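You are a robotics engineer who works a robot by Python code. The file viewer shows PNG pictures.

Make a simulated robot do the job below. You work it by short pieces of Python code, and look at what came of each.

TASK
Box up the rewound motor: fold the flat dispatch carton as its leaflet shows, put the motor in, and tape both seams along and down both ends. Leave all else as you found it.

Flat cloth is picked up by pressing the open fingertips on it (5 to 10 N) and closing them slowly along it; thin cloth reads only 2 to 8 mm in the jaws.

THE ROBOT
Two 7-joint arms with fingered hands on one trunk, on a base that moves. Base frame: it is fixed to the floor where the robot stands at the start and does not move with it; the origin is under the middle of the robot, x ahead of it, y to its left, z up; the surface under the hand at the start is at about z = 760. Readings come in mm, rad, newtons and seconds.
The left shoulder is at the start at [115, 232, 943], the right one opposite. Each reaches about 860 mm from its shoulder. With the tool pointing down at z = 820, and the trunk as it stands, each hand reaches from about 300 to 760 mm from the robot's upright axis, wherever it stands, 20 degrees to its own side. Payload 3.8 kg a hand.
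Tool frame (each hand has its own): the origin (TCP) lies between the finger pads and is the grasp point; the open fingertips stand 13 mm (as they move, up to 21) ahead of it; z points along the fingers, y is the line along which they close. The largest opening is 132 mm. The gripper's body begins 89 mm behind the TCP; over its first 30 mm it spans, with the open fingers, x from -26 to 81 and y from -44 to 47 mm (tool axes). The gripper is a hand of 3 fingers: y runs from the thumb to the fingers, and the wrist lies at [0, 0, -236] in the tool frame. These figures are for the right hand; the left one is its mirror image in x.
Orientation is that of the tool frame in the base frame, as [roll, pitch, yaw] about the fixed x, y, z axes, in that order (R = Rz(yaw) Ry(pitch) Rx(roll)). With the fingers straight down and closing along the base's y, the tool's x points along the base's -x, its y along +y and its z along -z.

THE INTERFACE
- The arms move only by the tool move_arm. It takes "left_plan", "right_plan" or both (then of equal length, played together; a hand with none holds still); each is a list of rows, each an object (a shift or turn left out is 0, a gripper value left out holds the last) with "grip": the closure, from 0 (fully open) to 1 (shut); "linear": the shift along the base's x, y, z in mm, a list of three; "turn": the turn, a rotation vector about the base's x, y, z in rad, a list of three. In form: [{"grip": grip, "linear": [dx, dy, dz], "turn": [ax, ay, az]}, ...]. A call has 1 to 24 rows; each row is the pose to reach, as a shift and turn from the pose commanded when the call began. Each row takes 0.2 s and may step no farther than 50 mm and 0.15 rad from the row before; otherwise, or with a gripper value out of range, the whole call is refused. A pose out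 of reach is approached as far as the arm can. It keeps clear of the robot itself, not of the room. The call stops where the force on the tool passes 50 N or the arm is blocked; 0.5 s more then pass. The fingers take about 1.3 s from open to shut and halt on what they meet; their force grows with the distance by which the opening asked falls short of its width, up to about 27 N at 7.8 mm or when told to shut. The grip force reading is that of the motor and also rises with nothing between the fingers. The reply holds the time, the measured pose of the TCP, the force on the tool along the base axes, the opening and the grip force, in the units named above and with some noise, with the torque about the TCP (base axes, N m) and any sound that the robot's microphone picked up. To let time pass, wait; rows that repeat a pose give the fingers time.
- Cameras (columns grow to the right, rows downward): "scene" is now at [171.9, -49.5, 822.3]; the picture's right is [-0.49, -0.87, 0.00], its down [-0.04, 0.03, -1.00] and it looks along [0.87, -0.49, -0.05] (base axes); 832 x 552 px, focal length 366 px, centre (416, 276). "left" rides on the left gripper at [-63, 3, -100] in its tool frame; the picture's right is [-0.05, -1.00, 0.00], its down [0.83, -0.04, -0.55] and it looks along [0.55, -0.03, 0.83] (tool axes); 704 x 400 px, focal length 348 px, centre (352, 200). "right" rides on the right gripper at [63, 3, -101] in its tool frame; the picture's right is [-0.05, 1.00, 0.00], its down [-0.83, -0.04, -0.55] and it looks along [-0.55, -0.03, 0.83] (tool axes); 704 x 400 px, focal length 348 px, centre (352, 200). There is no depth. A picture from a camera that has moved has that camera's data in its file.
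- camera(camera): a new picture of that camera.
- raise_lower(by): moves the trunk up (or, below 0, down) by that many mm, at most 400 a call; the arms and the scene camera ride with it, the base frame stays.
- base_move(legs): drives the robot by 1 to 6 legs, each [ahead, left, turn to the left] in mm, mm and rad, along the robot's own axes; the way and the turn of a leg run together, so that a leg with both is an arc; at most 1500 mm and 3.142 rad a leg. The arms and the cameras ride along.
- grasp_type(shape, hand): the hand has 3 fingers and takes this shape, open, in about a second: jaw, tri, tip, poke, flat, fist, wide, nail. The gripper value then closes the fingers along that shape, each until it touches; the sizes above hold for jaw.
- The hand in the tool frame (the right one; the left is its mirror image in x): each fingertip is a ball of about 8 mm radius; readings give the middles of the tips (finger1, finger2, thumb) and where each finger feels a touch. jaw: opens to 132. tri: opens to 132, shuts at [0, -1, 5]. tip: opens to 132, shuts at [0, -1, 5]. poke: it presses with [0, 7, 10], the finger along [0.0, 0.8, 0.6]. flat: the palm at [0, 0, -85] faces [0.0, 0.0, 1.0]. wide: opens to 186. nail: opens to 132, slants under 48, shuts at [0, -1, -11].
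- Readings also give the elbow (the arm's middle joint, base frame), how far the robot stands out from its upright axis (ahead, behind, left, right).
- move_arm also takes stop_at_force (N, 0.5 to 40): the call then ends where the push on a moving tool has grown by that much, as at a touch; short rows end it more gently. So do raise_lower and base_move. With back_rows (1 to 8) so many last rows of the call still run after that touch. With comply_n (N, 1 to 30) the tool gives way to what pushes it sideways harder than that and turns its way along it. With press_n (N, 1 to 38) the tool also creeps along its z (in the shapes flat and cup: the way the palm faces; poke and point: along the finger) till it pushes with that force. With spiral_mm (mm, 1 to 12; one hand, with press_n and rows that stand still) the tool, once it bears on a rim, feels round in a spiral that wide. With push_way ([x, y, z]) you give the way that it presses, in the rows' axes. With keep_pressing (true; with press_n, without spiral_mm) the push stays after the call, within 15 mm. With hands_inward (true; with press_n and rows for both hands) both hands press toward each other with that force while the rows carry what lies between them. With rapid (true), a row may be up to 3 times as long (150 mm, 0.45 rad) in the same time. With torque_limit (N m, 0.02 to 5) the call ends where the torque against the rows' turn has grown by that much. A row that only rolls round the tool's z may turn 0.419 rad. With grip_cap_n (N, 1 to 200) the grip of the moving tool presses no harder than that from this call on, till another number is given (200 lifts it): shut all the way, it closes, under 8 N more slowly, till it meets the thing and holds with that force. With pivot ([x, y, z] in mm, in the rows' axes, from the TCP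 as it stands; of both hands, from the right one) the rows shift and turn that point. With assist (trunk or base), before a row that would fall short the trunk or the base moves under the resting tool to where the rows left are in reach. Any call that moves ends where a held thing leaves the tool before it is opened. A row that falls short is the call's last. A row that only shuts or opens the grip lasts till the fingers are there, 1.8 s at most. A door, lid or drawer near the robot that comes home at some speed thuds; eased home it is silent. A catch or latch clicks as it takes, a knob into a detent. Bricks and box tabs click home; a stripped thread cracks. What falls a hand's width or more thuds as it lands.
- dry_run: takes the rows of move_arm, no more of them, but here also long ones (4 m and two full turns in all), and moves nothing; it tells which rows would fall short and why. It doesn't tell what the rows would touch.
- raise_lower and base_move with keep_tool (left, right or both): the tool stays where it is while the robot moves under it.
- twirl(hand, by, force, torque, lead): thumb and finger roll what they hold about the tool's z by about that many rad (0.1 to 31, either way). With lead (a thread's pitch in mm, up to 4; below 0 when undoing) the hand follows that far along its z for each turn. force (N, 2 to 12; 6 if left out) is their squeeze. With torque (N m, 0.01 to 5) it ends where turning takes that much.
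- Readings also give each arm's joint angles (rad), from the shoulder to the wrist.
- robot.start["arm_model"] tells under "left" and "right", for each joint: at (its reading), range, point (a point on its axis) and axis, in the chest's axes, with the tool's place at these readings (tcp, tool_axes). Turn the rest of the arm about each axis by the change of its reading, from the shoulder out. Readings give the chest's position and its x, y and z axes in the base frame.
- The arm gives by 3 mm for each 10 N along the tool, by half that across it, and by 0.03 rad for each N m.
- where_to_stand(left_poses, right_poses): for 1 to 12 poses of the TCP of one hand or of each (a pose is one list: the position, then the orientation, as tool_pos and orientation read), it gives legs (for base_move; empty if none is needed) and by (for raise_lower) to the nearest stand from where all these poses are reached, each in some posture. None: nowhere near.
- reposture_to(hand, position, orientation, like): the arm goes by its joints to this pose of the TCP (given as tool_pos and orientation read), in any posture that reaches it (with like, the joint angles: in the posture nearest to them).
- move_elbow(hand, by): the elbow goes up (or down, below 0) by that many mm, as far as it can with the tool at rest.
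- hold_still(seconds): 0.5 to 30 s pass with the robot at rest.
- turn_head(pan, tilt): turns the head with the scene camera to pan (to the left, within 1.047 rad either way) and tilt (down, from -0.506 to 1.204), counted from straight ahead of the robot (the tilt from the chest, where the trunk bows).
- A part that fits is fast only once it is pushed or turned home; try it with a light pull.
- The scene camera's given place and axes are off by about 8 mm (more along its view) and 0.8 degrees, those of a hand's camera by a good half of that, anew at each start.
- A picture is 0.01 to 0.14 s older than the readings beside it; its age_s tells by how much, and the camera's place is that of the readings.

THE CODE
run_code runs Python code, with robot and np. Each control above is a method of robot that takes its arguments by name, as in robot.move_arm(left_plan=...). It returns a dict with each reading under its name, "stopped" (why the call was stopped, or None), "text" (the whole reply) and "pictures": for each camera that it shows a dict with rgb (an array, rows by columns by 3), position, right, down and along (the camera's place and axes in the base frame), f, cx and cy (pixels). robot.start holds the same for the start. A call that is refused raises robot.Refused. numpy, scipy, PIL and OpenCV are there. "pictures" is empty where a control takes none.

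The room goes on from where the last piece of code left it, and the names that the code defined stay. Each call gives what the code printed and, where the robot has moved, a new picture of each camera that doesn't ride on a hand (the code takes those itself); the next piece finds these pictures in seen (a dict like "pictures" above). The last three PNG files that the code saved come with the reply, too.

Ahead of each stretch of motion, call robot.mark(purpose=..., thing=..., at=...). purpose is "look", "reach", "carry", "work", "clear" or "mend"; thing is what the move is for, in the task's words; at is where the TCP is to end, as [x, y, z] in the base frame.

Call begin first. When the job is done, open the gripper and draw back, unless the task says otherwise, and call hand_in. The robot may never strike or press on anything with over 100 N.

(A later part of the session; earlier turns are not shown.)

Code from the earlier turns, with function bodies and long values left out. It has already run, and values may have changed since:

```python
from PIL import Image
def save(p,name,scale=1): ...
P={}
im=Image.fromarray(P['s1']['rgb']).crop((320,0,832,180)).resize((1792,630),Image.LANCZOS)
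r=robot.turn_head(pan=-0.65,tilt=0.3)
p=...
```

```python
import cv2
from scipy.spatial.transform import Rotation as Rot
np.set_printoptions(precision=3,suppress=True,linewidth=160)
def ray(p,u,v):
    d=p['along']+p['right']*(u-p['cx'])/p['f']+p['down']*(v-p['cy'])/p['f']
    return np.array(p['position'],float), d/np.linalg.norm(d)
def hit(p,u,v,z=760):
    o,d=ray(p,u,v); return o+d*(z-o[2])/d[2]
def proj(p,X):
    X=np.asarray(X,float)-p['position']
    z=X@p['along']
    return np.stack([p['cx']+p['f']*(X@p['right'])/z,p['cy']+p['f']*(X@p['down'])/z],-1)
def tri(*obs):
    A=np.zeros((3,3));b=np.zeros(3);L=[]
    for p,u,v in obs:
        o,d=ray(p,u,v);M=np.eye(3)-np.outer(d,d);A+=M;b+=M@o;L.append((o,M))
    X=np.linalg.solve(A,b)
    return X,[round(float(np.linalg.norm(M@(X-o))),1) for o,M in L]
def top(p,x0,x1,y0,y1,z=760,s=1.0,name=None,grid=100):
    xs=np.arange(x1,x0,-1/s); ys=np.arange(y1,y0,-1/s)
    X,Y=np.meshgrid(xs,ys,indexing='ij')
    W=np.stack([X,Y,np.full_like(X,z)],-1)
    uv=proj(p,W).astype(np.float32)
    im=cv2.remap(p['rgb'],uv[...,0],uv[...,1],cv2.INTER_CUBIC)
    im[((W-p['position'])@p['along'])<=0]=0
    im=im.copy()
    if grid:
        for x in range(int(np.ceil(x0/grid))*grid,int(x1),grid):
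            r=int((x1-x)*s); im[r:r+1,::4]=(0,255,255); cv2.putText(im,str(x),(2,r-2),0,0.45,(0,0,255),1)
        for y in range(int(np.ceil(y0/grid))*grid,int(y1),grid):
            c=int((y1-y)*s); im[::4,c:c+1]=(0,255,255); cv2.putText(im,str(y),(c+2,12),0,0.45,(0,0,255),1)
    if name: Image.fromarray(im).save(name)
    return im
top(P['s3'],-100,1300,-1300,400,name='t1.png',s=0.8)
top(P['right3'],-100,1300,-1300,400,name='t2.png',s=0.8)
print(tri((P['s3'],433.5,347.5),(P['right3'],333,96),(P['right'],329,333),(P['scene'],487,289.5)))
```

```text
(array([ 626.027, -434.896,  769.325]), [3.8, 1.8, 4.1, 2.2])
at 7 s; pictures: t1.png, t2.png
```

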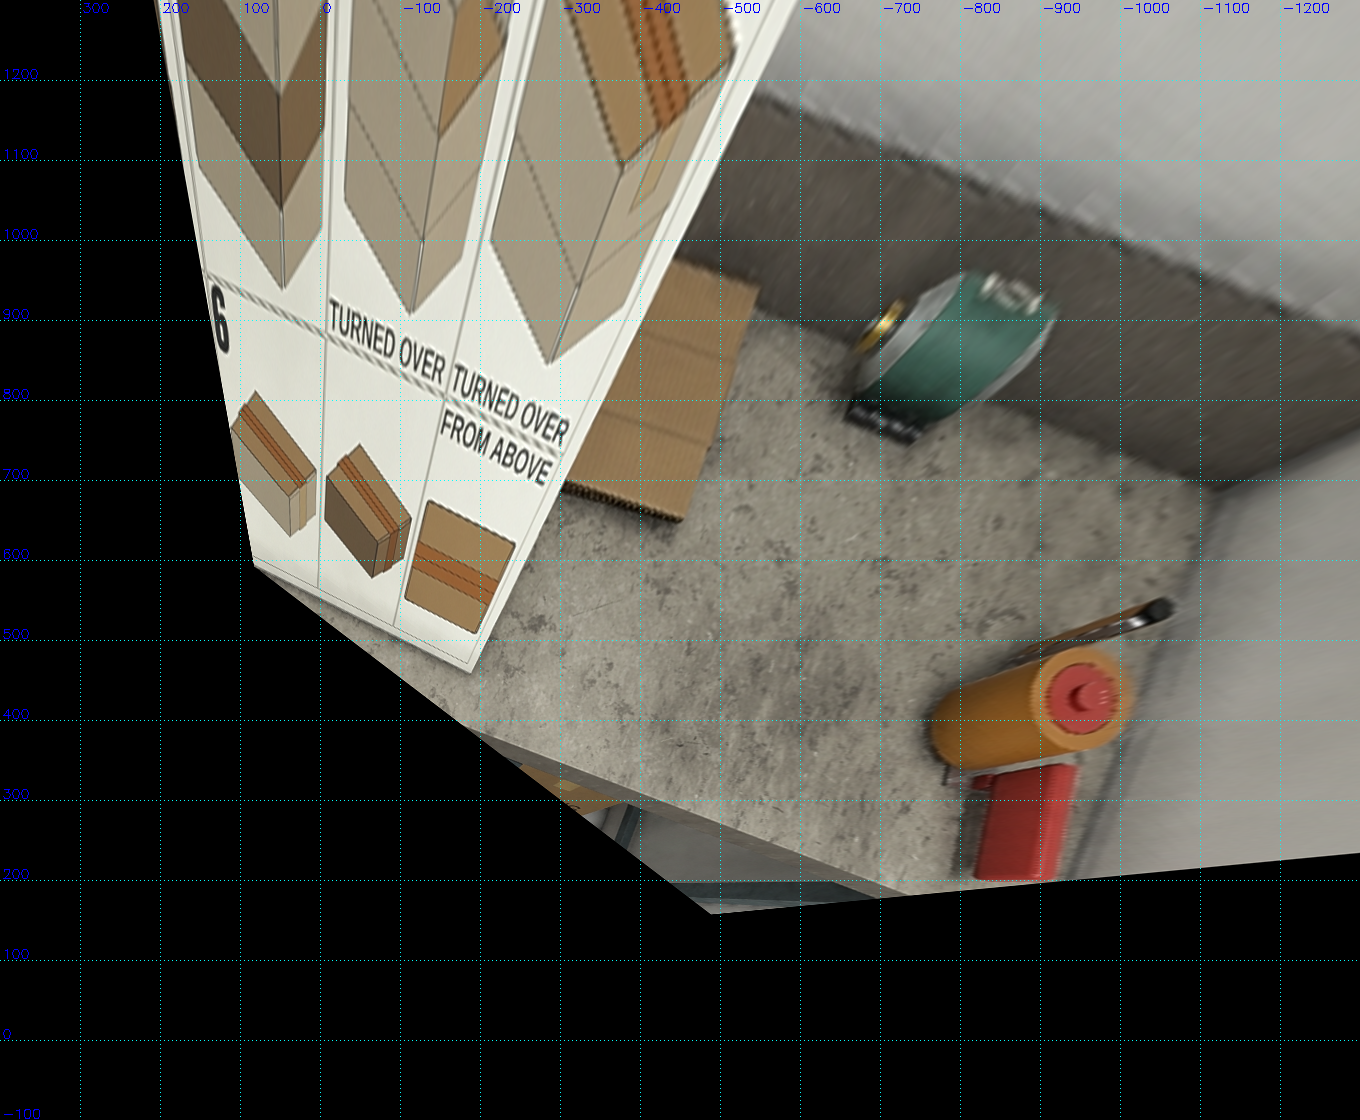

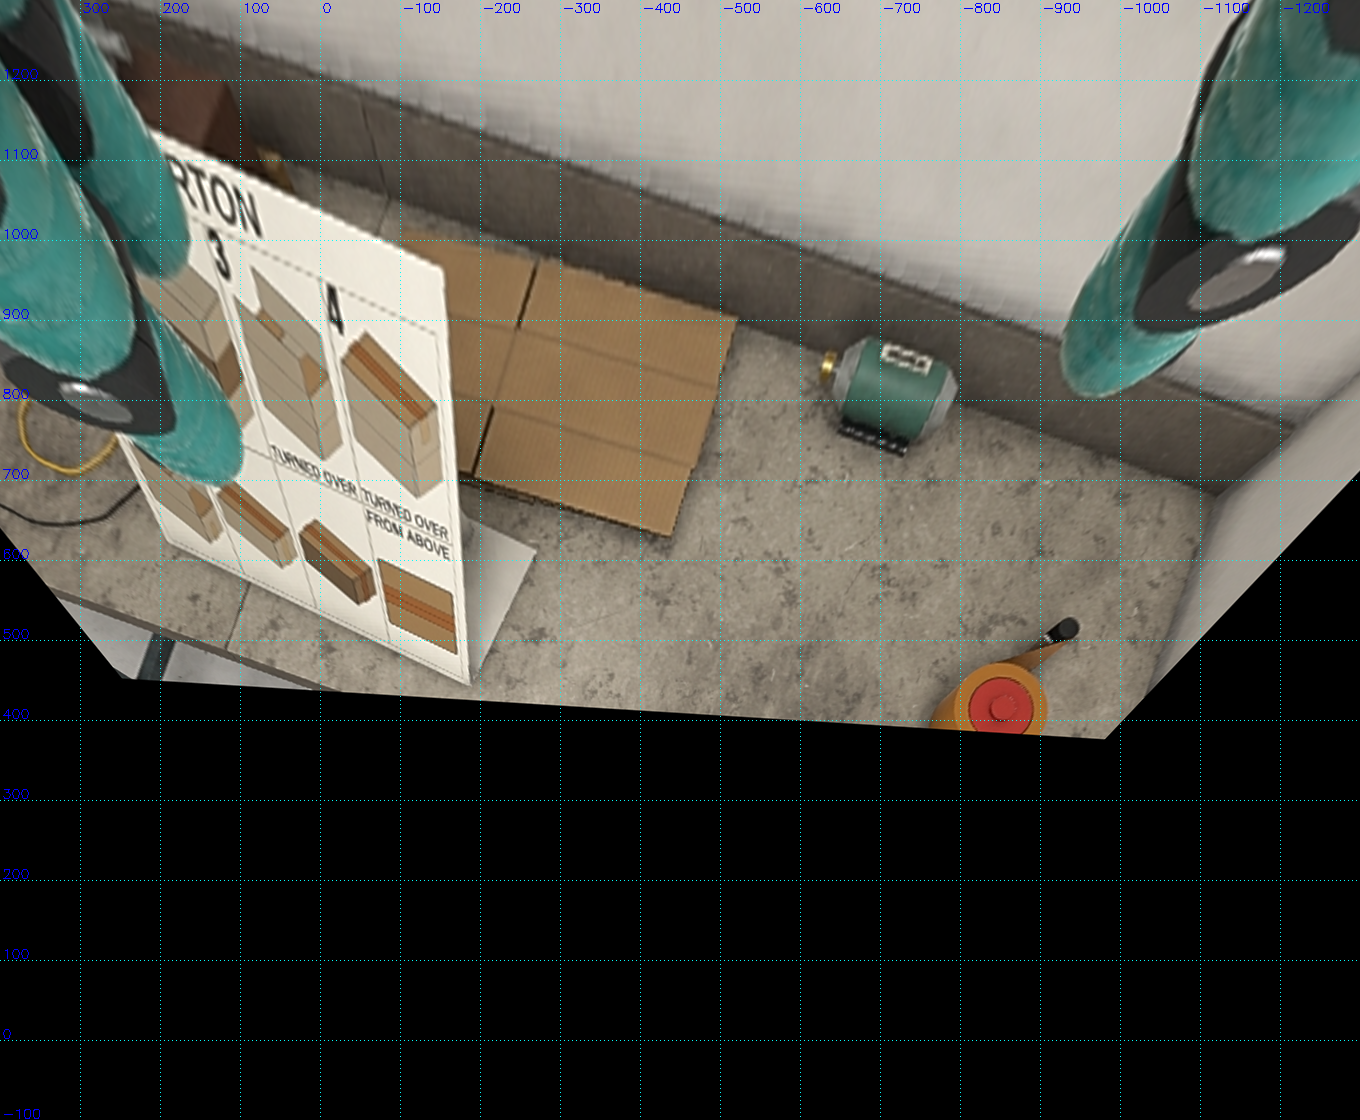

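```python
TH=-0.362
A_=np.array([np.cos(TH),np.sin(TH),0]);L_=np.array([-np.sin(TH),np.cos(TH),0]);Z_=np.array([0,0,1.])
RB=np.stack([A_,L_,Z_],1)   # bench -> base
def B(X): return np.asarray(X,float)@RB
def W(X): return np.asarray(X,float)@RB.T
def pb(p):
    q=dict(p)
    for k in ['position','right','down','along']: q[k]=B(p[k])
    return q
Q={k:pb(v) for k,v in P.items()}
print('leaflet top right',tri((Q['s3'],341,212),(Q['right3'],434.5,172.5),(Q['scene'],398,91),(Q['s2'],777,182)))
print('leaflet bot right',tri((Q['s3'],354,494),(Q['right3'],461.5,9.5),(Q['scene'],396,324),(Q['s2'],687,518)))
print('leaflet back',hit(Q['right3'],407,86),hit(Q['right'],452,320))
print('corner',tri((Q['s3'],602,276),(Q['right3'],58,126),(Q['scene'],676,283)))
print('edge',hit(Q['s3'],830,417),hit(Q['s3'],380,550),hit(Q['right'],40,2),hit(Q['right'],540,155),hit(Q['right3'],560,2),hit(Q['right3'],700,49),hit(Q['left'],282,0),hit(Q['left'],700,196))
o,d=ray(Q['s3'],789,105)
for l in (-650,-700,-750,-805): print('cab',o+d*(l-o[1])/d[1])
for uv in [(333,96),(314,166),(434,112),(421,137),(405,160),(397,175),(325,122),(319,148)]: print(uv,hit(Q['right3'],*uv,769))
print('motor',tri((Q['s3'],443,287),(Q['right3'],274,157),(Q['scene'],496,269)))
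print('roller top',tri((Q['s3'],642,295),(Q['right3'],86,65),(Q['scene'],730,264)))
print('hub top',tri((Q['s3'],679,315),(Q['right3'],88,17),(Q['scene'],782,265)))
AM=robot.start['arm_model']
def fk_chest(h,q):
    m=AM[h];R=np.eye(3);t=np.zeros(3);pts=[];ax=[]
    for i in range(7):
        a=np.array(m['axis'][i]);a=a/np.linalg.norm(a);p=np.array(m['point'][i])
        pts.append(R@p+t);ax.append(R@a)
        Ri=Rot.from_rotvec(a*(q[i]-m['at'][i])).as_matrix()
        t=R@(p-Ri@p)+t;R=R@Ri
    return R@np.array(m['tcp'])+t,R@np.array(m['tool_axes']).T,np.array(pts),np.array(ax)
st=r
Cp=np.array(r['chest position']);CR=np.array(r['chest axes']).T
for h in ['left','right']:
    p,R,pts,ax=fk_chest(h,r[h+'_joint angles'])
    print(h,CR@p+Cp,r[h+'_tool_pos'],Rot.from_matrix(CR@R).as_euler('xyz'),r[h+'_orientation']);print(pts@CR.T+Cp)
    p,R,pts,ax=fk_chest(h,np.zeros(7));print('zero',p,R,pts,ax,sep='\n')
im=Image.fromarray(P['s3']['rgb']).crop((612,270,832,410)).resize((1540,980),Image.LANCZOS); im.save('z1.png')
im=Image.fromarray(P['scene']['rgb']).crop((700,240,832,320)).resize((1320,800),Image.LANCZOS); im.save('z2.png')
im=Image.fromarray(P['right']['rgb']).crop((290,310,540,400)).resize((1500,540),Image.LANCZOS); im.save('z3.png')
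```

```text
leaflet top right (array([ 630.062,  -28.76 , 1022.762]), [3.7, 2.6, 1.4, 3.4])
leaflet bot right (array([483.697, -13.223, 764.052]), [5.8, 6.0, 2.0, 4.4])
leaflet back [670.154 -33.185 760.   ] [668.402 -33.891 760.   ]
corner (array([1038.361, -812.107,  756.535]), [4.1, 2.0, 2.9])
edge [ 434.445 -630.49   760.   ] [432.441 -27.571 760.   ] [ 424.298 -500.752  760.   ] [419.423 -66.442 760.   ] [416.325 145.294 760.   ] [407.223 504.705 760.   ] [425.016 222.021 760.   ] [ 431.155 -279.042  760.   ]
cab [ 588.181 -650.    1157.421]
cab [ 617.621 -700.    1163.243]
cab [ 647.061 -750.    1169.065]
cab [ 679.445 -805.    1175.469]
(333, 96) [ 737.788 -186.203  769.   ]
(314, 166) [1014.693 -167.511  769.   ]
(434, 112) [717.303  60.686 769.   ]
(421, 137) [809.251  74.271 769.   ]
(405, 160) [913.852  77.921 769.   ]
(397, 175) [991.351  87.97  769.   ]
(325, 122) [ 825.204 -182.576  769.   ]
(319, 148) [ 928.897 -172.999  769.   ]
motor (array([ 969.092, -286.08 ,  796.432]), [2.5, 2.1, 1.5])
roller top (array([ 761.925, -658.265,  810.302]), [2.6, 2.9, 1.2])
hub top (array([ 653.025, -625.892,  811.813]), [3.9, 3.4, 1.9])
left [ 439.54    -4.715 1252.675] [439.3, -5.4, 1252.1] [ 3.142  0.001 -3.141] [3.141, 0.001, -3.141]
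[[   5.702  174.1   1177.792]
 [  26.873  233.763 1205.245]
 [ 112.286  242.104 1249.884]
 [ 310.862  232.808 1360.724]
 [ 368.287  166.616 1408.226]
 [ 439.382   -4.806 1488.957]
 [ 439.44    -4.778 1434.016]]
zero
[  20.053  242.907 -856.307]
[[-0.  1. -0.]
 [ 1.  0. -0.]
 [-0. -0. -1.]]
[[  20.     173.9      0.   ]
 [  19.989  242.904   -0.044]
 [  19.992  242.887  -96.779]
 [  49.56   242.924 -322.454]
 [  20.003  242.882 -417.647]
 [  20.004  242.935 -620.026]
 [  20.014  242.901 -674.966]]
[[ 0.    -0.955 -0.296]
 [ 1.    -0.    -0.   ]
 [ 0.     0.     1.   ]
 [-0.    -1.     0.   ]
 [ 0.    -0.     1.   ]
 [ 0.    -1.     0.   ]
 [ 0.     0.     1.   ]]
right [ 162.909 -385.778 1304.24 ] [163.4, -386.7, 1303.7] [3.137 0.464 3.141] [3.137, 0.463, 3.141]
[[   5.702 -173.7   1177.792]
 [ -11.159 -239.129 1191.85 ]
 [ -29.794 -331.574 1213.229]
 [ -62.92  -543.123 1290.598]
 [ -24.333 -508.284 1375.73 ]
 [  56.984 -386.777 1515.58 ]
 [  81.673 -386.491 1466.343]]
zero
[  20.009 -243.121 -856.467]
[[-0.  1.  0.]
 [ 1.  0. -0.]
 [-0.  0. -1.]]
[[  20.    -173.9      0.   ]
 [  19.991 -242.914   -0.037]
 [  20.043 -242.943  -96.733]
 [  49.678 -242.942 -322.473]
 [  20.128 -242.945 -417.745]
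 [  20.067 -242.991 -620.067]
 [  20.018 -243.025 -675.147]]
[[ 0.    -0.955  0.296]
 [-1.    -0.    -0.   ]
 [ 0.    -0.    -1.   ]
 [ 0.    -1.     0.   ]
 [ 0.    -0.    -1.   ]
 [ 0.    -1.     0.   ]
 [ 0.    -0.    -1.   ]]
at 7 s; pictures: z1.png, z2.png, z3.png
```

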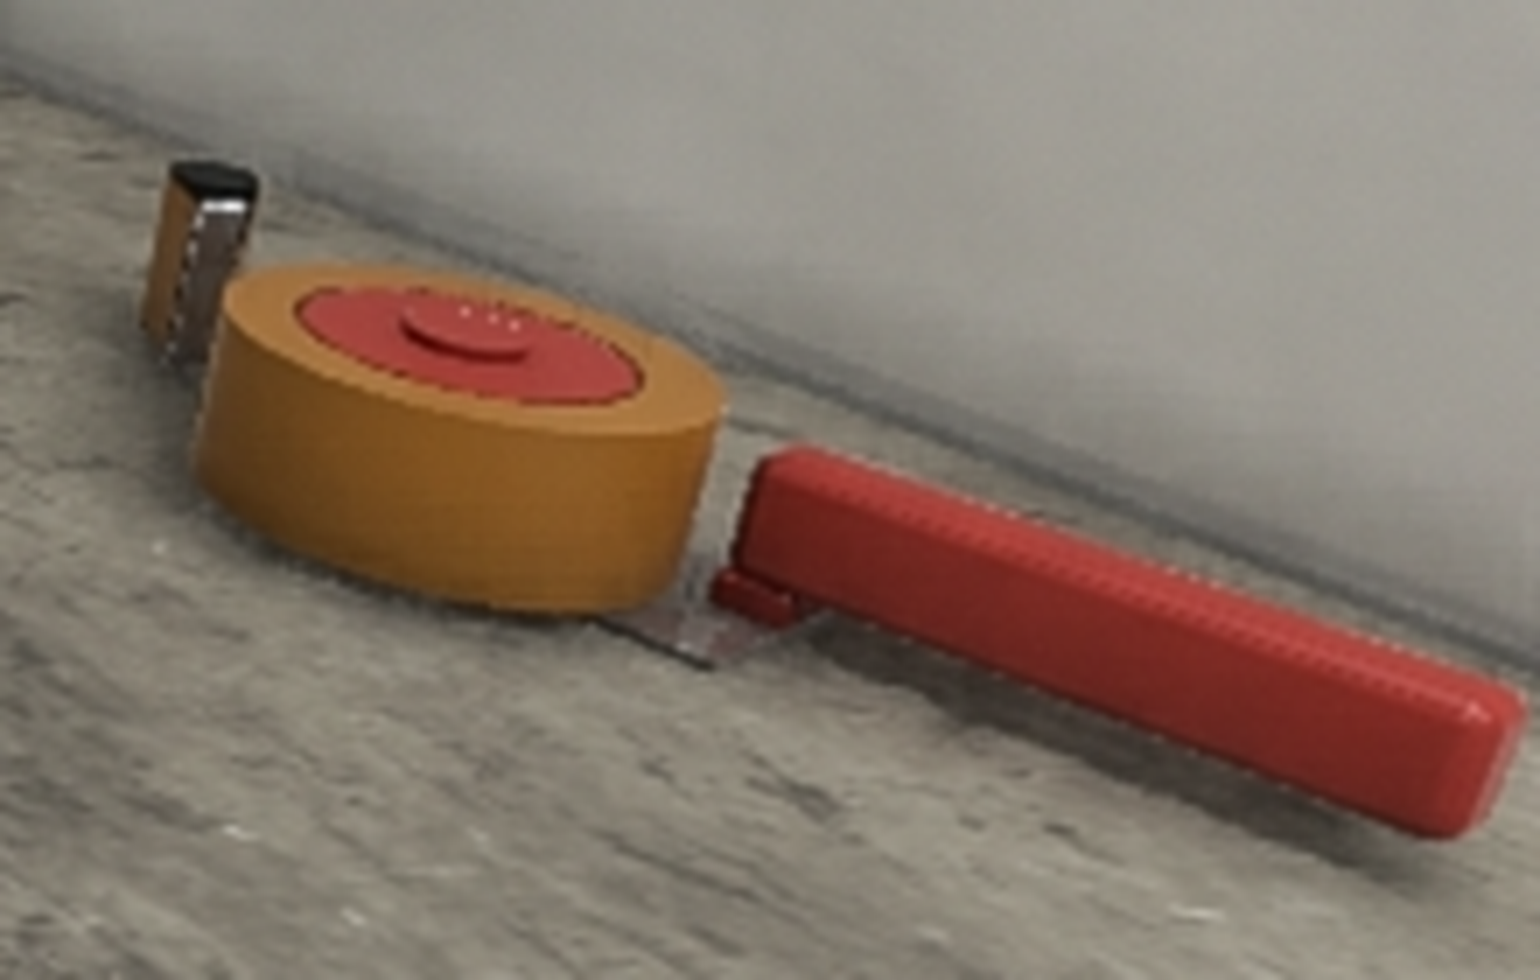

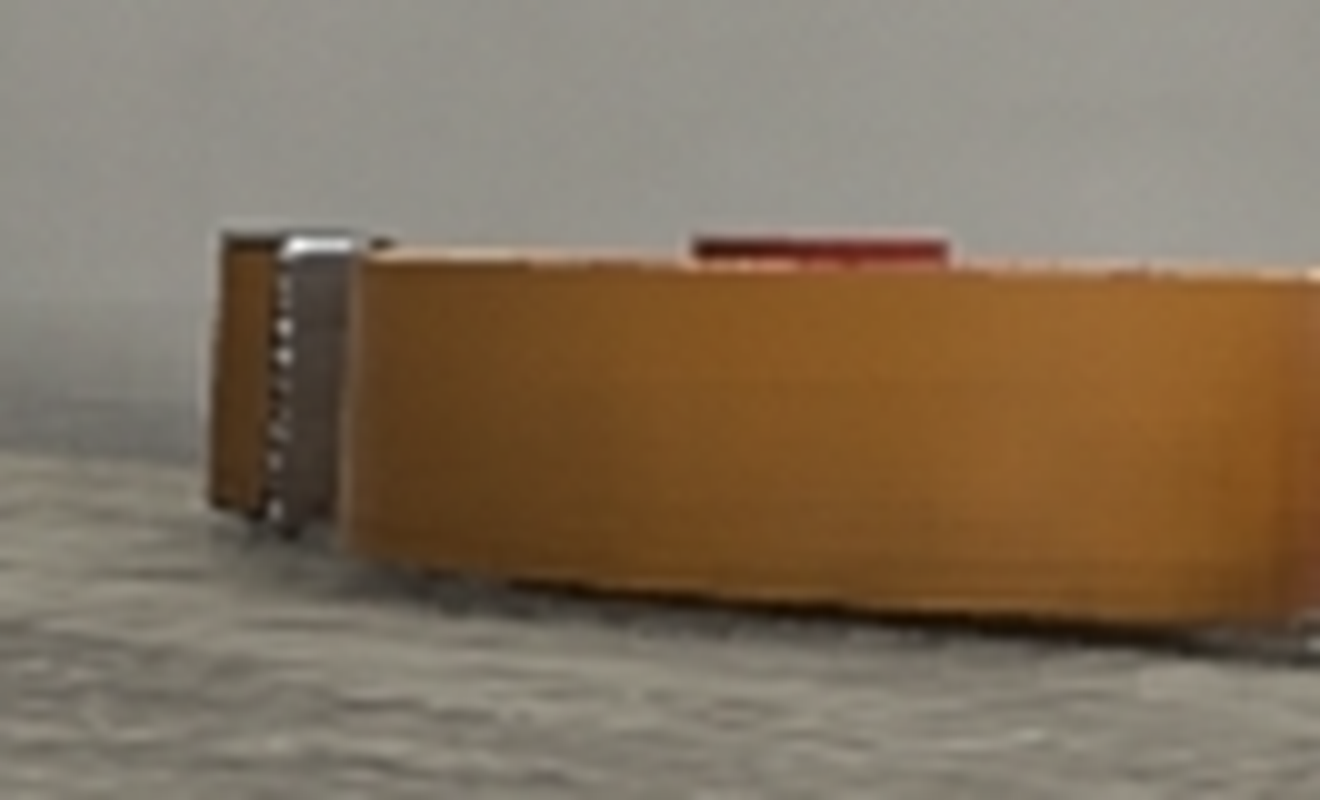

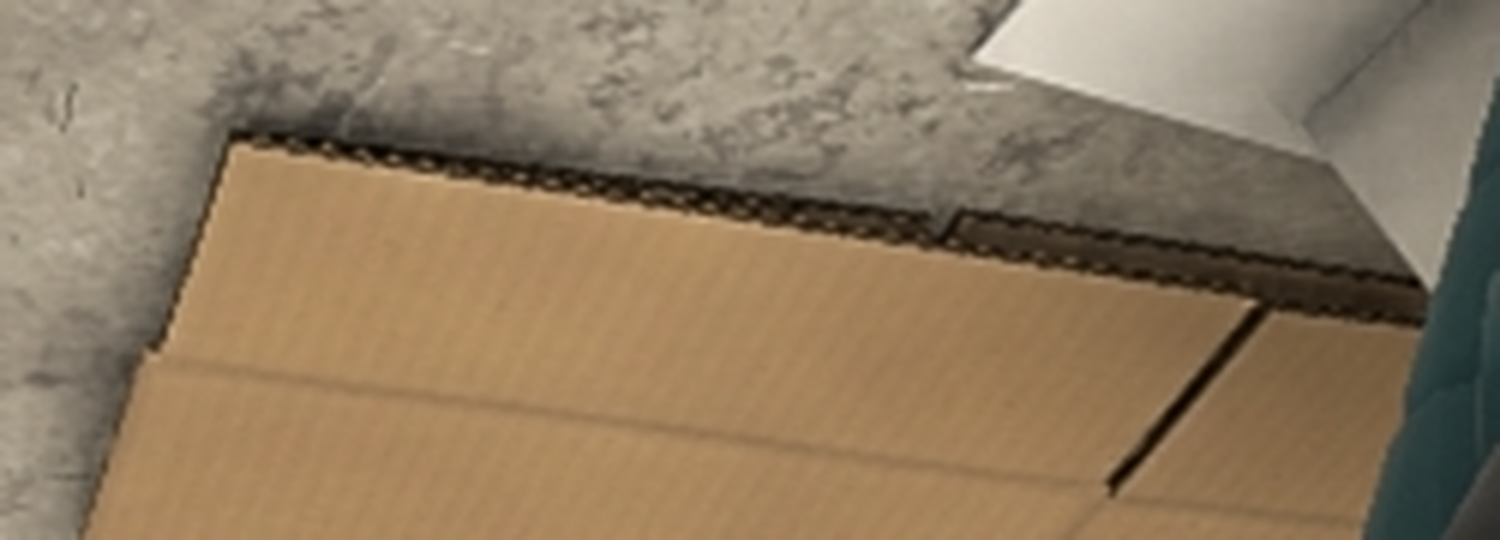

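```python
from scipy.optimize import least_squares
from scipy.spatial.transform import Slerp
S=dict(r)
def upd(r):
    global S
    if 'left_tool_pos' in r: S=dict(r)
    return r
def pose(h,s=None):
    s=s or S
    return B(s[h+'_tool_pos']), RB.T@Rot.from_euler('xyz',s[h+'_orientation']).as_matrix()
def chest(s=None):
    s=s or S
    return B(s['chest position']), RB.T@np.array(s['chest axes']).T
def chest_at(a,l,hd=0,z=1180.4):
    bow=np.interp(z,[931,1180.4],[0.641,0.141]); x=np.interp(z,[931,1180.4],[66.5,-16])
    Rz=Rot.from_euler('z',hd).as_matrix()
    return np.array([a,l,z])+Rz@[x,0,0], Rz@Rot.from_euler('y',bow).as_matrix()
def fk(h,q,C=None):
    cp,cR=C or chest()
    p,R,pts,ax=fk_chest(h,q)
    return cR@p+cp,cR@R,pts@cR.T+cp
def Rzy(z,y):
    z=np.array(z,float);z/=np.linalg.norm(z);y=np.array(y,float);y-=z*(y@z);y/=np.linalg.norm(y)
    return np.stack([np.cross(y,z),y,z],1)
def Rzx(z,x):
    z=np.array(z,float);z/=np.linalg.norm(z);x=np.array(x,float);x-=z*(x@z);x/=np.linalg.norm(x)
    return np.stack([x,np.cross(z,x),z],1)
def dirv(yaw,pitch):  # degrees; pitch down positive
    y,p=np.radians([yaw,pitch]);return np.array([np.cos(p)*np.cos(y),np.cos(p)*np.sin(y),-np.sin(p)])
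def RV(v): return Rot.from_rotvec(np.asarray(v,float)).as_matrix()
def rotd(ax,deg):
    ax=np.asarray(ax,float);return RV(ax/np.linalg.norm(ax)*np.radians(deg))
def rv(R): return Rot.from_matrix(R).as_rotvec()
def ik(h,p,R,q0,C=None,w=0.02,elbow=None):
    lim=np.array(AM[h]['range']);C=C or chest()
    def f(q):
        P_,R_,pts=fk(h,q,C)
        e=[(P_-p),200*rv(R_@R.T),w*50*(q-q0)*0.2]
        if elbow is not None: e.append(0.01*(pts[3]-elbow))
        return np.concatenate(e)
    s=least_squares(f,np.clip(q0,lim[:,0]+0.031,lim[:,1]-0.031),bounds=(lim[:,0]+0.03,lim[:,1]-0.03),max_nfev=40)
    return s.x,np.linalg.norm(s.fun[:6])
def eul(R): return Rot.from_matrix(RB@R).as_euler('xyz').tolist()
def show(s=None):
    s=s or S
    print('t',s['time_s'],'stopped:',s.get('stopped'))
    for h in ['left','right']:
        p,R=pose(h,s)
        print(h,'p',p.round(1),'z',R[:,2].round(2),'y',R[:,1].round(2),'F',B(s[h+'_force']).round(1),'T',B(s[h+'_torque']).round(2),'w',s[h+'_gripper_width'],'gf',s[h+'_finger_force'])
        print('   q',np.array(s[h+'_joint angles']).round(2),'elbow',B(s[h+'_elbow']).round(0))
    known=set(robot.start.keys())
    for ln in s['text'].split('\n'):
        if ln.split(':')[0] not in known: print('  >>',ln)
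show()
print(B(list(S['robot x, y, heading'][:2])+[0]))
# candidate ready postures with robot at a=130,l=-250
C=chest_at(130,-250)
for h,sg in (('left',1),('right',-1)):
    for pit in (45,60,75):
        R=Rzx(dirv(-sg*10,pit),[0,-1,0]); p=np.array([600,-250+sg*230,950.])
        for q0 in ([0.6,0.4,0,1.5,0,1,0],[0.6,0.4,0,1.5,0,-1,0],[1.2,0.8,-sg*1,1.5,-1,1,0]):
            q,e=ik(h,p,R,np.array(q0,float),C)
            print(h,pit,q.round(2),round(e,1),fk(h,q,C)[2][3].round(0))
```

```text
t 6.6 stopped: None
left p [ 412.7  150.5 1252.1] z [ 0.  0. -1.] y [-0.35  0.93  0.  ] F [ 0.8  0.1 -0.7] T [ 0.    0.   -0.02] w 131.9 gf 0.0
   q [ 2.15  0.56 -1.11  1.14 -1.21  1.98 -0.39] elbow [ 207.  328. 1361.]
right p [ 289.8 -303.8 1303.7] z [ 0.42  0.16 -0.89] y [-0.36  0.93  0.  ] F [ 0.4 -0.1 -0.1] T [ 0.02  0.02 -0.02] w 132.0 gf 0.1
   q [-1.15  1.62  2.48  2.09 -0.87  2.02  2.3 ] elbow [ 134. -530. 1292.]
[1.243 2.93  0.   ]
left 45 [ 0.63  1.15 -0.55  2.34 -2.51  1.31  1.1 ] 0.0 [ 284.  262. 1067.]
left 45 [ 0.76  1.26 -0.73  2.35  0.64 -1.21 -1.91] 0.0 [ 293.  272. 1110.]
left 45 [ 0.88  1.33 -0.89  2.36 -2.51  1.15  1.33] 0.0 [ 300.  275. 1140.]
left 60 [ 0.77  1.04 -0.5   2.19 -2.22  1.56  0.99] 0.0 [ 324.  237. 1064.]
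left 60 [ 0.94  1.22 -0.76  2.2   1.   -1.37 -2.02] 0.0 [ 329.  255. 1127.]
left 60 [ 1.11  1.31 -0.99  2.21 -2.1   1.25  1.2 ] 0.0 [ 333.  258. 1169.]
left 75 [ 0.97  1.02 -0.62  1.99 -1.96  1.69  0.97] 0.0 [ 364.  218. 1095.]
left 75 [ 1.04  1.09 -0.73  1.99  1.23 -1.61 -2.14] 0.0 [ 365.  226. 1120.]
left 75 [ 1.29  1.23 -1.09  2.   -1.79  1.37  1.07] 0.0 [ 366.  234. 1188.]
right 45 [ 0.63  1.15 -0.55  2.34 -2.51  1.3   1.1 ] 0.0 [ 284. -762. 1068.]
right 45 [ 0.76  1.27 -0.74  2.35  0.64 -1.21 -1.91] 0.0 [ 293. -772. 1111.]
right 45 [ 0.46  0.83 -0.26  2.33 -2.58  1.51  0.79] 0.0 [ 267. -712.  976.]
right 60 [ 0.77  1.04 -0.5   2.19 -2.22  1.56  0.99] 0.0 [ 324. -737. 1064.]
right 60 [ 0.94  1.22 -0.76  2.2   1.   -1.37 -2.02] 0.0 [ 329. -755. 1128.]
right 60 [ 0.74  1.   -0.45  2.19 -2.24  1.6   0.96] 0.0 [ 323. -731. 1051.]
right 75 [ 0.97  1.02 -0.62  1.99 -1.96  1.69  0.97] 0.0 [ 364. -718. 1095.]
right 75 [ 1.05  1.1  -0.74  1.99  1.24 -1.6  -2.14] 0.0 [ 365. -727. 1123.]
right 75 [ 0.96  1.   -0.59  1.99 -1.98  1.72  0.96] 0.0 [ 364. -715. 1088.]
at 7 s; pictures: none, as the robot has not moved
```

```python
C=chest_at(170,-150)
for p,yaw,pit in [([560,-600,1000],-25,40),([580,-580,1000],-30,40),([600,-570,980],-35,35)]:
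    R=Rzx(dirv(yaw,pit),[0,0,1])
    for q0 in ([0.3,0.2,0,1.8,0,1,0],[0.3,0.2,0,1.8,0,-1,0],[0.3,0.2,0,1.8,-2.5,1,2.5],[0.3,0.2,0,1.8,0,-1,-2],[0.3,0.2,0,1.8,0,-1,2]):
        q,e=ik('right',np.array(p,float),R,np.array(q0,float),C)
        print(p,q.round(2),round(e,1),fk('right',q,C)[2][3].round(0),fk('right',q,C)[2][5].round(0))
print()
for p,yaw,pit in [([800,-110,772],20,45),([800,-110,772],30,40),([560,-470,772],0,50)]:
    R=Rzx(dirv(yaw,pit),[0,0,1])
    for q0 in ([0.3,0.2,0,1.8,0,1,0],[0.3,0.2,0,1.8,0,-1,0],[0.3,0.2,0,1.8,-2.5,1,2.5],[0.3,0.2,0,1.8,0,-1,-2],[0.3,0.2,0,1.8,0,-1,2]):
        q,e=ik('right',np.array(p,float),R,np.array(q0,float),C)
        print(p,q.round(2),round(e,1),fk('right',q,C)[2][3].round(0),fk('right',q,C)[2][5].round(0))
```

```text
[560, -600, 1000] [ 0.91 -0.21  1.12  2.48  2.83  1.89 -2.33] 9.3 [ 402. -314.  949.] [ 406. -530. 1156.]
[560, -600, 1000] [ 0.08  0.81  0.38  2.48  0.47 -1.72  2.28] 0.0 [ 194. -633.  961.] [ 396. -523. 1152.]
[560, -600, 1000] [-0.08  1.18  0.3   2.47  0.58 -1.51  2.64] 0.0 [ 168. -694. 1060.] [ 396. -523. 1152.]
[560, -600, 1000] [ 0.07  2.18 -0.37  2.48  0.48 -0.91 -2.66] 0.0 [ 221. -662. 1351.] [ 396. -523. 1152.]
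[560, -600, 1000] [ 0.08  0.81  0.37  2.48  0.47 -1.72  2.28] 0.0 [ 194. -633.  961.] [ 396. -523. 1152.]
[580, -580, 1000] [ 0.63 -0.13  0.71  2.48  2.83  1.85 -1.89] 0.0 [ 344. -349.  900.] [ 423. -489. 1152.]
[580, -580, 1000] [ 0.54 -0.01  0.6   2.48 -0.23 -1.89  1.42] 0.0 [ 326. -390.  888.] [ 423. -490. 1152.]
[580, -580, 1000] [ 0.21  0.84  0.19  2.46  0.35 -1.83  2.44] 0.0 [ 236. -633.  969.] [ 423. -489. 1152.]
[580, -580, 1000] [ 0.46  1.77 -0.51  2.47  0.63 -1.32 -2.97] 0.0 [ 236. -706. 1237.] [ 423. -489. 1152.]
[580, -580, 1000] [ 0.31  0.46  0.33  2.46  0.11 -1.93  2.01] 0.0 [ 267. -538.  902.] [ 423. -489. 1152.]
[600, -570, 980] [ 0.43 -0.1   0.46  2.42  2.77  1.64 -1.58] 0.0 [ 292. -363.  875.] [ 441. -459. 1116.]
[600, -570, 980] [ 0.56 -0.3   0.64  2.43 -0.44 -1.54  1.33] 0.0 [ 315. -298.  897.] [ 441. -459. 1116.]
[600, -570, 980] [ 0.45 -0.12  0.48  2.42 -0.38 -1.63  1.53] 0.0 [ 295. -354.  877.] [ 441. -459. 1116.]
[600, -570, 980] [ 0.72  1.57 -0.83  2.44  0.43 -1.55 -2.89] 0.0 [ 281. -701. 1185.] [ 441. -459. 1116.]
[600, -570, 980] [ 0.29  0.34  0.21  2.41 -0.17 -1.77  2.03] 0.0 [ 259. -498.  882.] [ 441. -459. 1116.]

[800, -110, 772] [ 0.78 -0.37  0.15  1.07  2.83  0.87 -1.64] 5.9 [ 357. -250.  943.] [ 642. -160.  939.]
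[800, -110, 772] [ 0.76 -0.26 -0.04  1.09 -0.17 -0.9   1.6 ] 0.0 [ 366. -280.  934.] [ 643. -167.  939.]
[800, -110, 772] [ 0.8  -0.09 -0.32  1.09 -0.02 -0.92  1.84] 0.0 [ 387. -322.  935.] [ 643. -167.  939.]
[800, -110, 772] [ 1.59  0.27 -2.04  1.11  0.62 -0.53 -2.97] 0.0 [ 513. -355. 1133.] [ 643. -167.  939.]
[800, -110, 772] [ 0.84  0.   -0.48  1.09  0.07 -0.92  1.97] 0.0 [ 401. -343.  941.] [ 643. -167.  939.]
[800, -110, 772] [ 0.72 -0.3   0.14  1.12  0.03 -0.83  1.15] 0.0 [ 353. -274.  928.] [ 643. -201.  924.]
[800, -110, 772] [ 0.73 -0.11 -0.19  1.12  0.15 -0.81  1.44] 0.0 [ 370. -323.  922.] [ 643. -201.  924.]
[800, -110, 772] [ 0.91  0.24 -0.83  1.14  0.36 -0.7   2.06] 0.0 [ 429. -405.  964.] [ 643. -201.  924.]
[800, -110, 772] [ 1.49  0.37 -1.93  1.14  0.3  -0.43 -2.97] 0.0 [ 510. -392. 1112.] [ 643. -201.  924.]
[800, -110, 772] [ 0.77  0.03 -0.42  1.13  0.24 -0.78  1.66] 0.0 [ 389. -358.  929.] [ 643. -201.  924.]
[560, -470, 772] [ 0.02 -0.25  0.45  2.21  0.16 -1.37  1.06] 0.0 [ 163. -325.  861.] [ 408. -470.  953.]
[560, -470, 772] [-0.   -0.2   0.41  2.21  0.18 -1.36  1.12] 0.0 [ 156. -340.  859.] [ 408. -470.  953.]
[560, -470, 772] [-0.23 -0.37  0.51  1.86 -1.9   0.59  2.97] 132.9 [  92. -289.  882.] [ 320. -460.  793.]
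[560, -470, 772] [ 0.79  1.4  -1.47  2.23  0.03 -0.93 -2.97] 0.0 [ 307. -688. 1131.] [ 408. -470.  953.]
[560, -470, 772] [-0.12  0.43 -0.02  2.2   0.28 -1.2   1.82] 0.0 [ 122. -529.  888.] [ 408. -470.  953.]
at 7 s; pictures: none, as the robot has not moved
```

```python
C=chest_at(100,-130)
R=Rzx(dirv(-25,42),[0,0,1]); p=np.array([580,-570,1000.])
q,e=ik('right',p,R,np.array([0.3,0.9,0,2.3,-2.7,1.6,-0.6]),C)
print(q.round(2),e,fk('right',q,C)[2][3])
p0,R0,pts=fk('right',q)
print(p0,pts[3],pts[5])
robot.mark(purpose="reach",thing="flat carton",at=W(p0).tolist())
r=upd(robot.reposture_to(hand='right',position=W(p0).tolist(),orientation=eul(R0),like=q.tolist()))
show()
```

```text
[ 0.35  1.    0.07  2.2  -2.63  1.63 -0.69] 5.853339411253972e-05 [ 199.959 -637.991 1015.105]
[ 606.447 -240.625 1000.266] [ 275.111 -438.8   1015.32 ] [ 431.247 -227.695 1158.455]
t 11.3 stopped: None
left p [ 412.6  150.1 1253.2] z [ 0. -0. -1.] y [-0.35  0.94 -0.  ] F [ 0.1 -0.3  0.2] T [ 0.01  0.   -0.01] w 131.9 gf 0.1
   q [ 2.13  0.55 -1.1   1.13 -1.22  1.98 -0.4 ] elbow [ 208.  328. 1360.]
right p [ 606.6 -240.6 1000.5] z [ 0.74 -0.06 -0.67] y [-0.08 -1.    0.  ] F [ 0.2 -0.6 -0.9] T [0.04 0.   0.  ] w 132.0 gf 0.0
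   q [ 0.34  1.1  -0.    2.19 -2.59  1.57 -0.59] elbow [ 275. -457. 1044.]
at 11 s; pictures: scene
```

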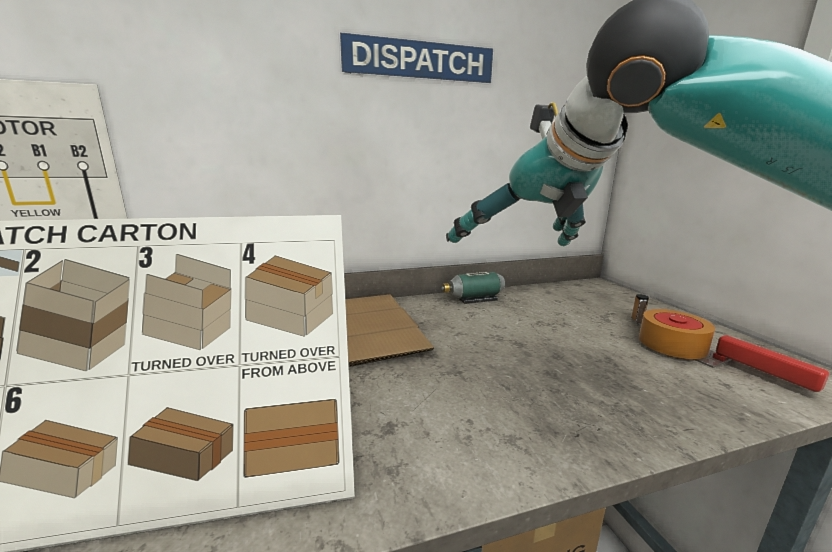

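```python
def cam(c,key=None,scale=2,name=None,rot=False):
    p=pb(robot.camera(camera=c)['pictures'][c])
    if key: Q[key]=p
    if name is not False:
        save(p,name or c+'.png',scale)
    return p
cam('right','r4',name='r4.png')
def base_pose():
    x,y,hd=S['robot x, y, heading']; return B([x,y,0])[:2],hd-TH
def leg_to(a,l,hd):
    p,h0=base_pose(); d=np.array([a,l])-p; c,s=np.cos(h0),np.sin(h0)
    d=np.array([c*d[0]+s*d[1],-s*d[0]+c*d[1]]); t=hd-h0
    if abs(t)>1e-4:
        V=np.array([[np.sin(t),-(1-np.cos(t))],[1-np.cos(t),np.sin(t)]])/t
        d=np.linalg.solve(V,d)
    return [float(d[0]),float(d[1]),float(t)]
lg=leg_to(100,-130,0);print(lg)
robot.mark(purpose="reach",thing="flat carton")
r=upd(robot.base_move(legs=[lg]))
show();print(base_pose())
r=upd(robot.turn_head(pan=-0.35,tilt=0.55))
cam('scene','s5');cam('right','r5')
```

```text
[73.97799067983213, -149.14337777559814, -0.357]
t 13.8 stopped: None
left p [ 538.2 -131.9 1253.2] z [ 0.  0. -1.] y [-0.01  1.    0.  ] F [0.1 0.7 1.1] T [-0.02 -0.02  0.  ] w 131.9 gf 0.1
   q [ 2.13  0.55 -1.1   1.13 -1.22  1.98 -0.4 ] elbow [ 405.  103. 1357.]
right p [ 583.1 -565.7  999.6] z [ 0.68 -0.31 -0.67] y [-0.42 -0.91 -0.  ] F [ 0.4 -0.1  1.4] T [-0.03  0.04 -0.01] w 132.0 gf 0.0
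   q [ 0.34  1.1  -0.    2.2  -2.59  1.57 -0.59] elbow [ 195. -653. 1044.]
(array([  98.703, -131.037]), 0.0040000000000000036)
at 15 s; pictures: scene, r4.png, scene.png, right.png
```

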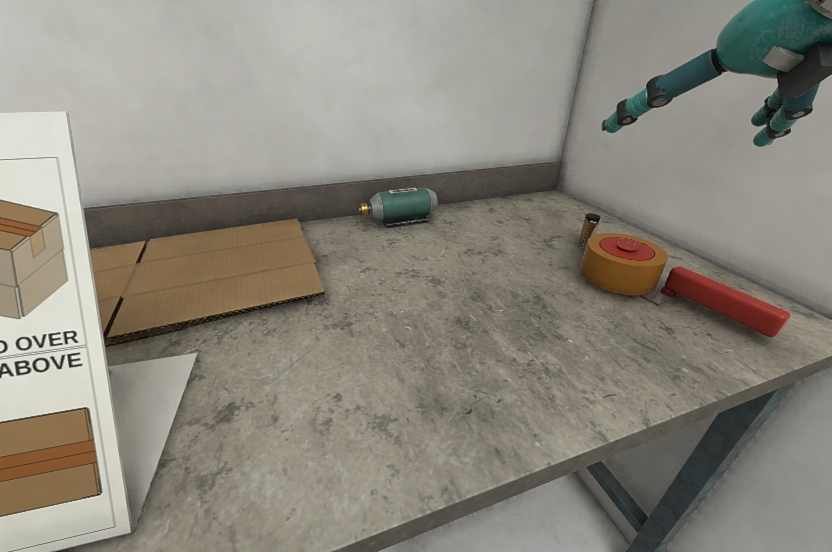

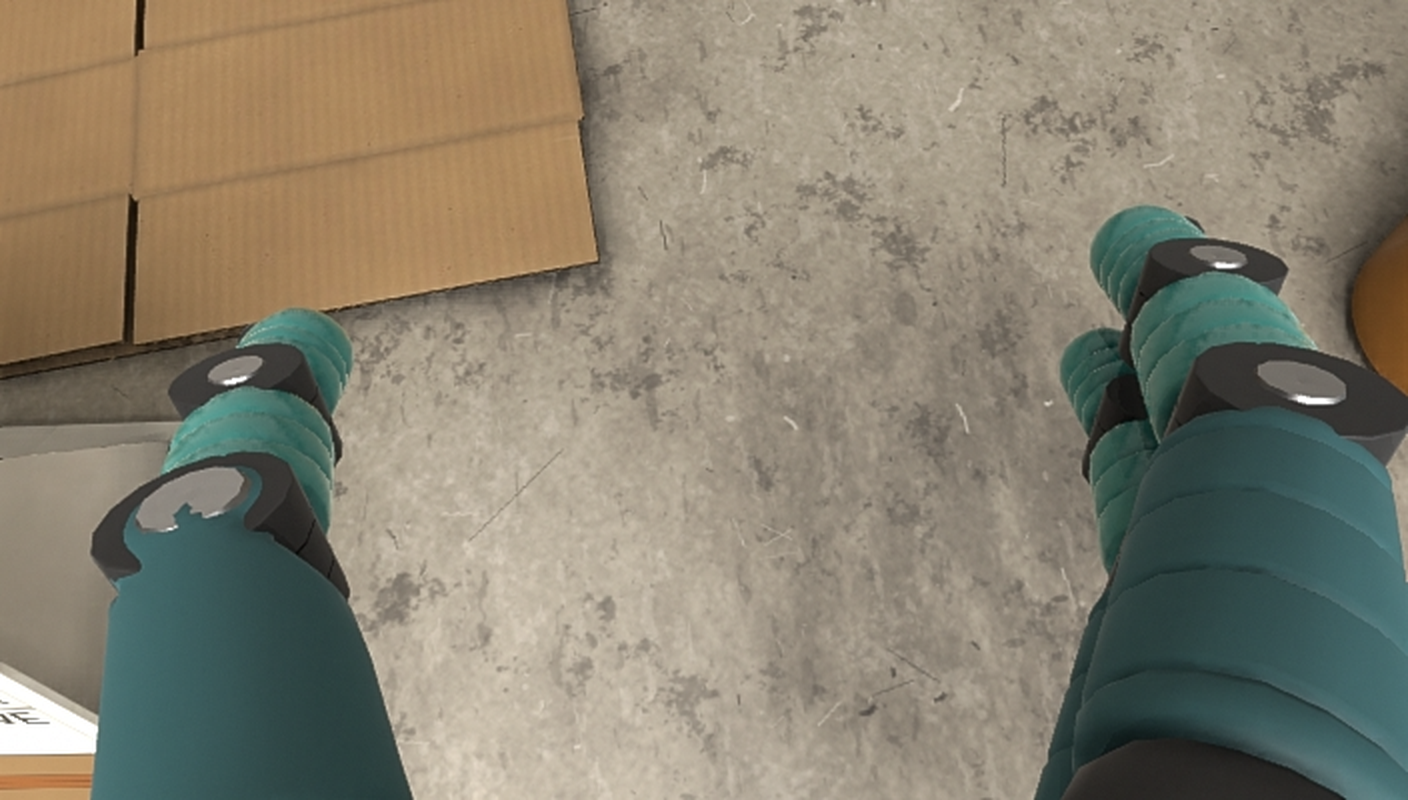

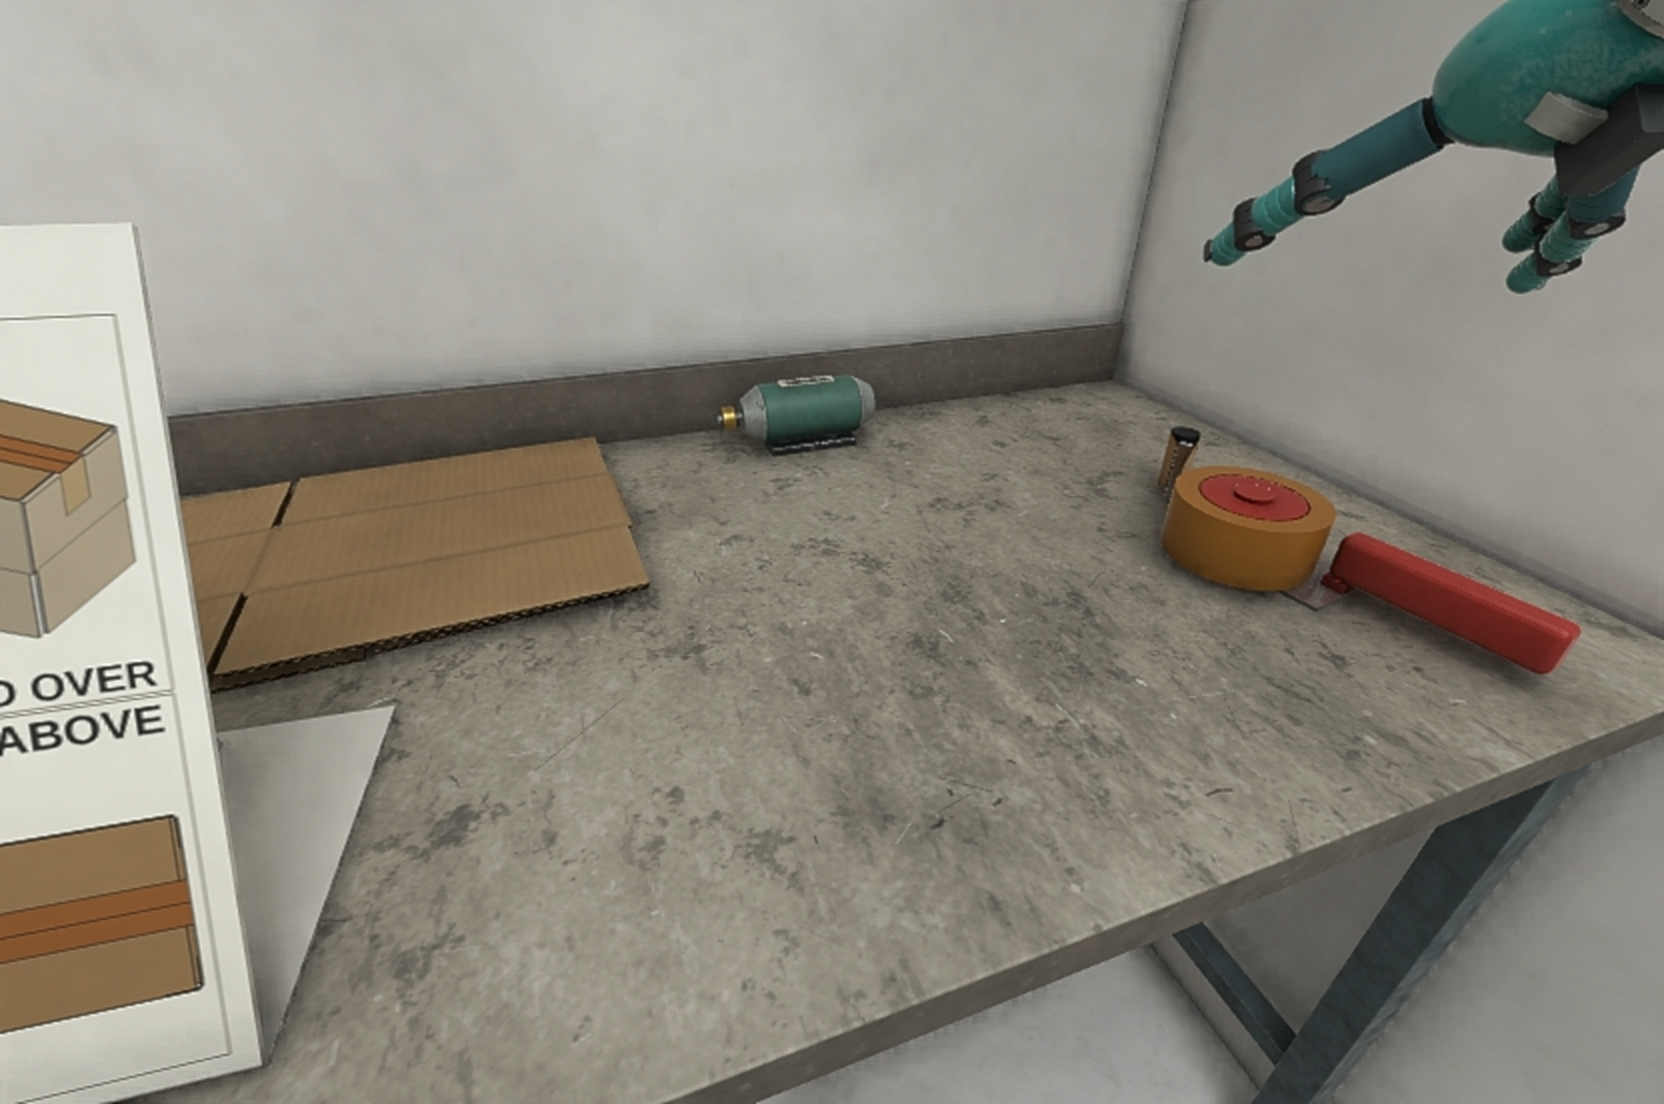

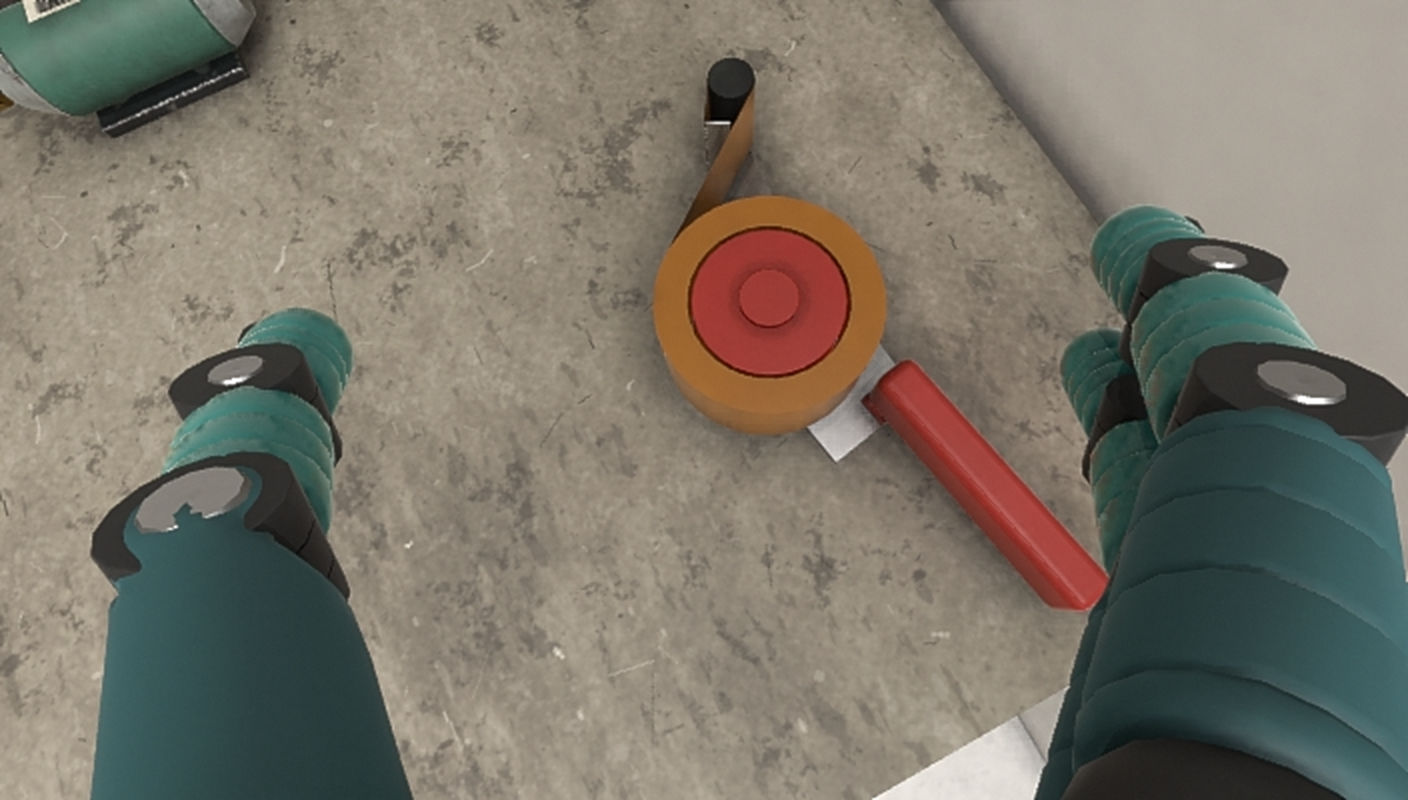

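```python
def camavg(c,key,n=4):
    ps=[robot.camera(camera=c)['pictures'][c] for _ in range(n)]
    p=pb(ps[0]); p['rgb']=np.mean([x['rgb'] for x in ps],0).round().astype(np.uint8)
    for k in ['position','right','down','along']: p[k]=np.mean([B(x[k]) for x in ps],0)
    Q[key]=p; return p
def zoom(p,box,s,name,ticks=10):
    im=np.array(Image.fromarray(p['rgb']).crop(box).resize(((box[2]-box[0])*s,(box[3]-box[1])*s),Image.LANCZOS))
    if ticks:
        for u in range((box[0]//ticks+1)*ticks,box[2],ticks):
            c=int((u-box[0])*s); im[:8,c]=(0,255,255); cv2.putText(im,str(u),(c-12,20),0,0.4,(0,255,255),1)
        for v in range((box[1]//ticks+1)*ticks,box[3],ticks):
            c=int((v-box[1])*s); im[c,:8]=(0,255,255); cv2.putText(im,str(v),(10,c+4),0,0.4,(0,255,255),1)
    Image.fromarray(im).save(name)
p=camavg('right','r5')
zoom(p,(320,15,420,135),9,'z1.png')
top(p,430,820,-790,-520,z=812,s=3,name='z2.png',grid=50)
top(Q['r4'],650,1000,-250,200,z=774,s=3,name='z3.png',grid=50)
```

```text
at 15 s; pictures: z1.png, z2.png, z3.png
```

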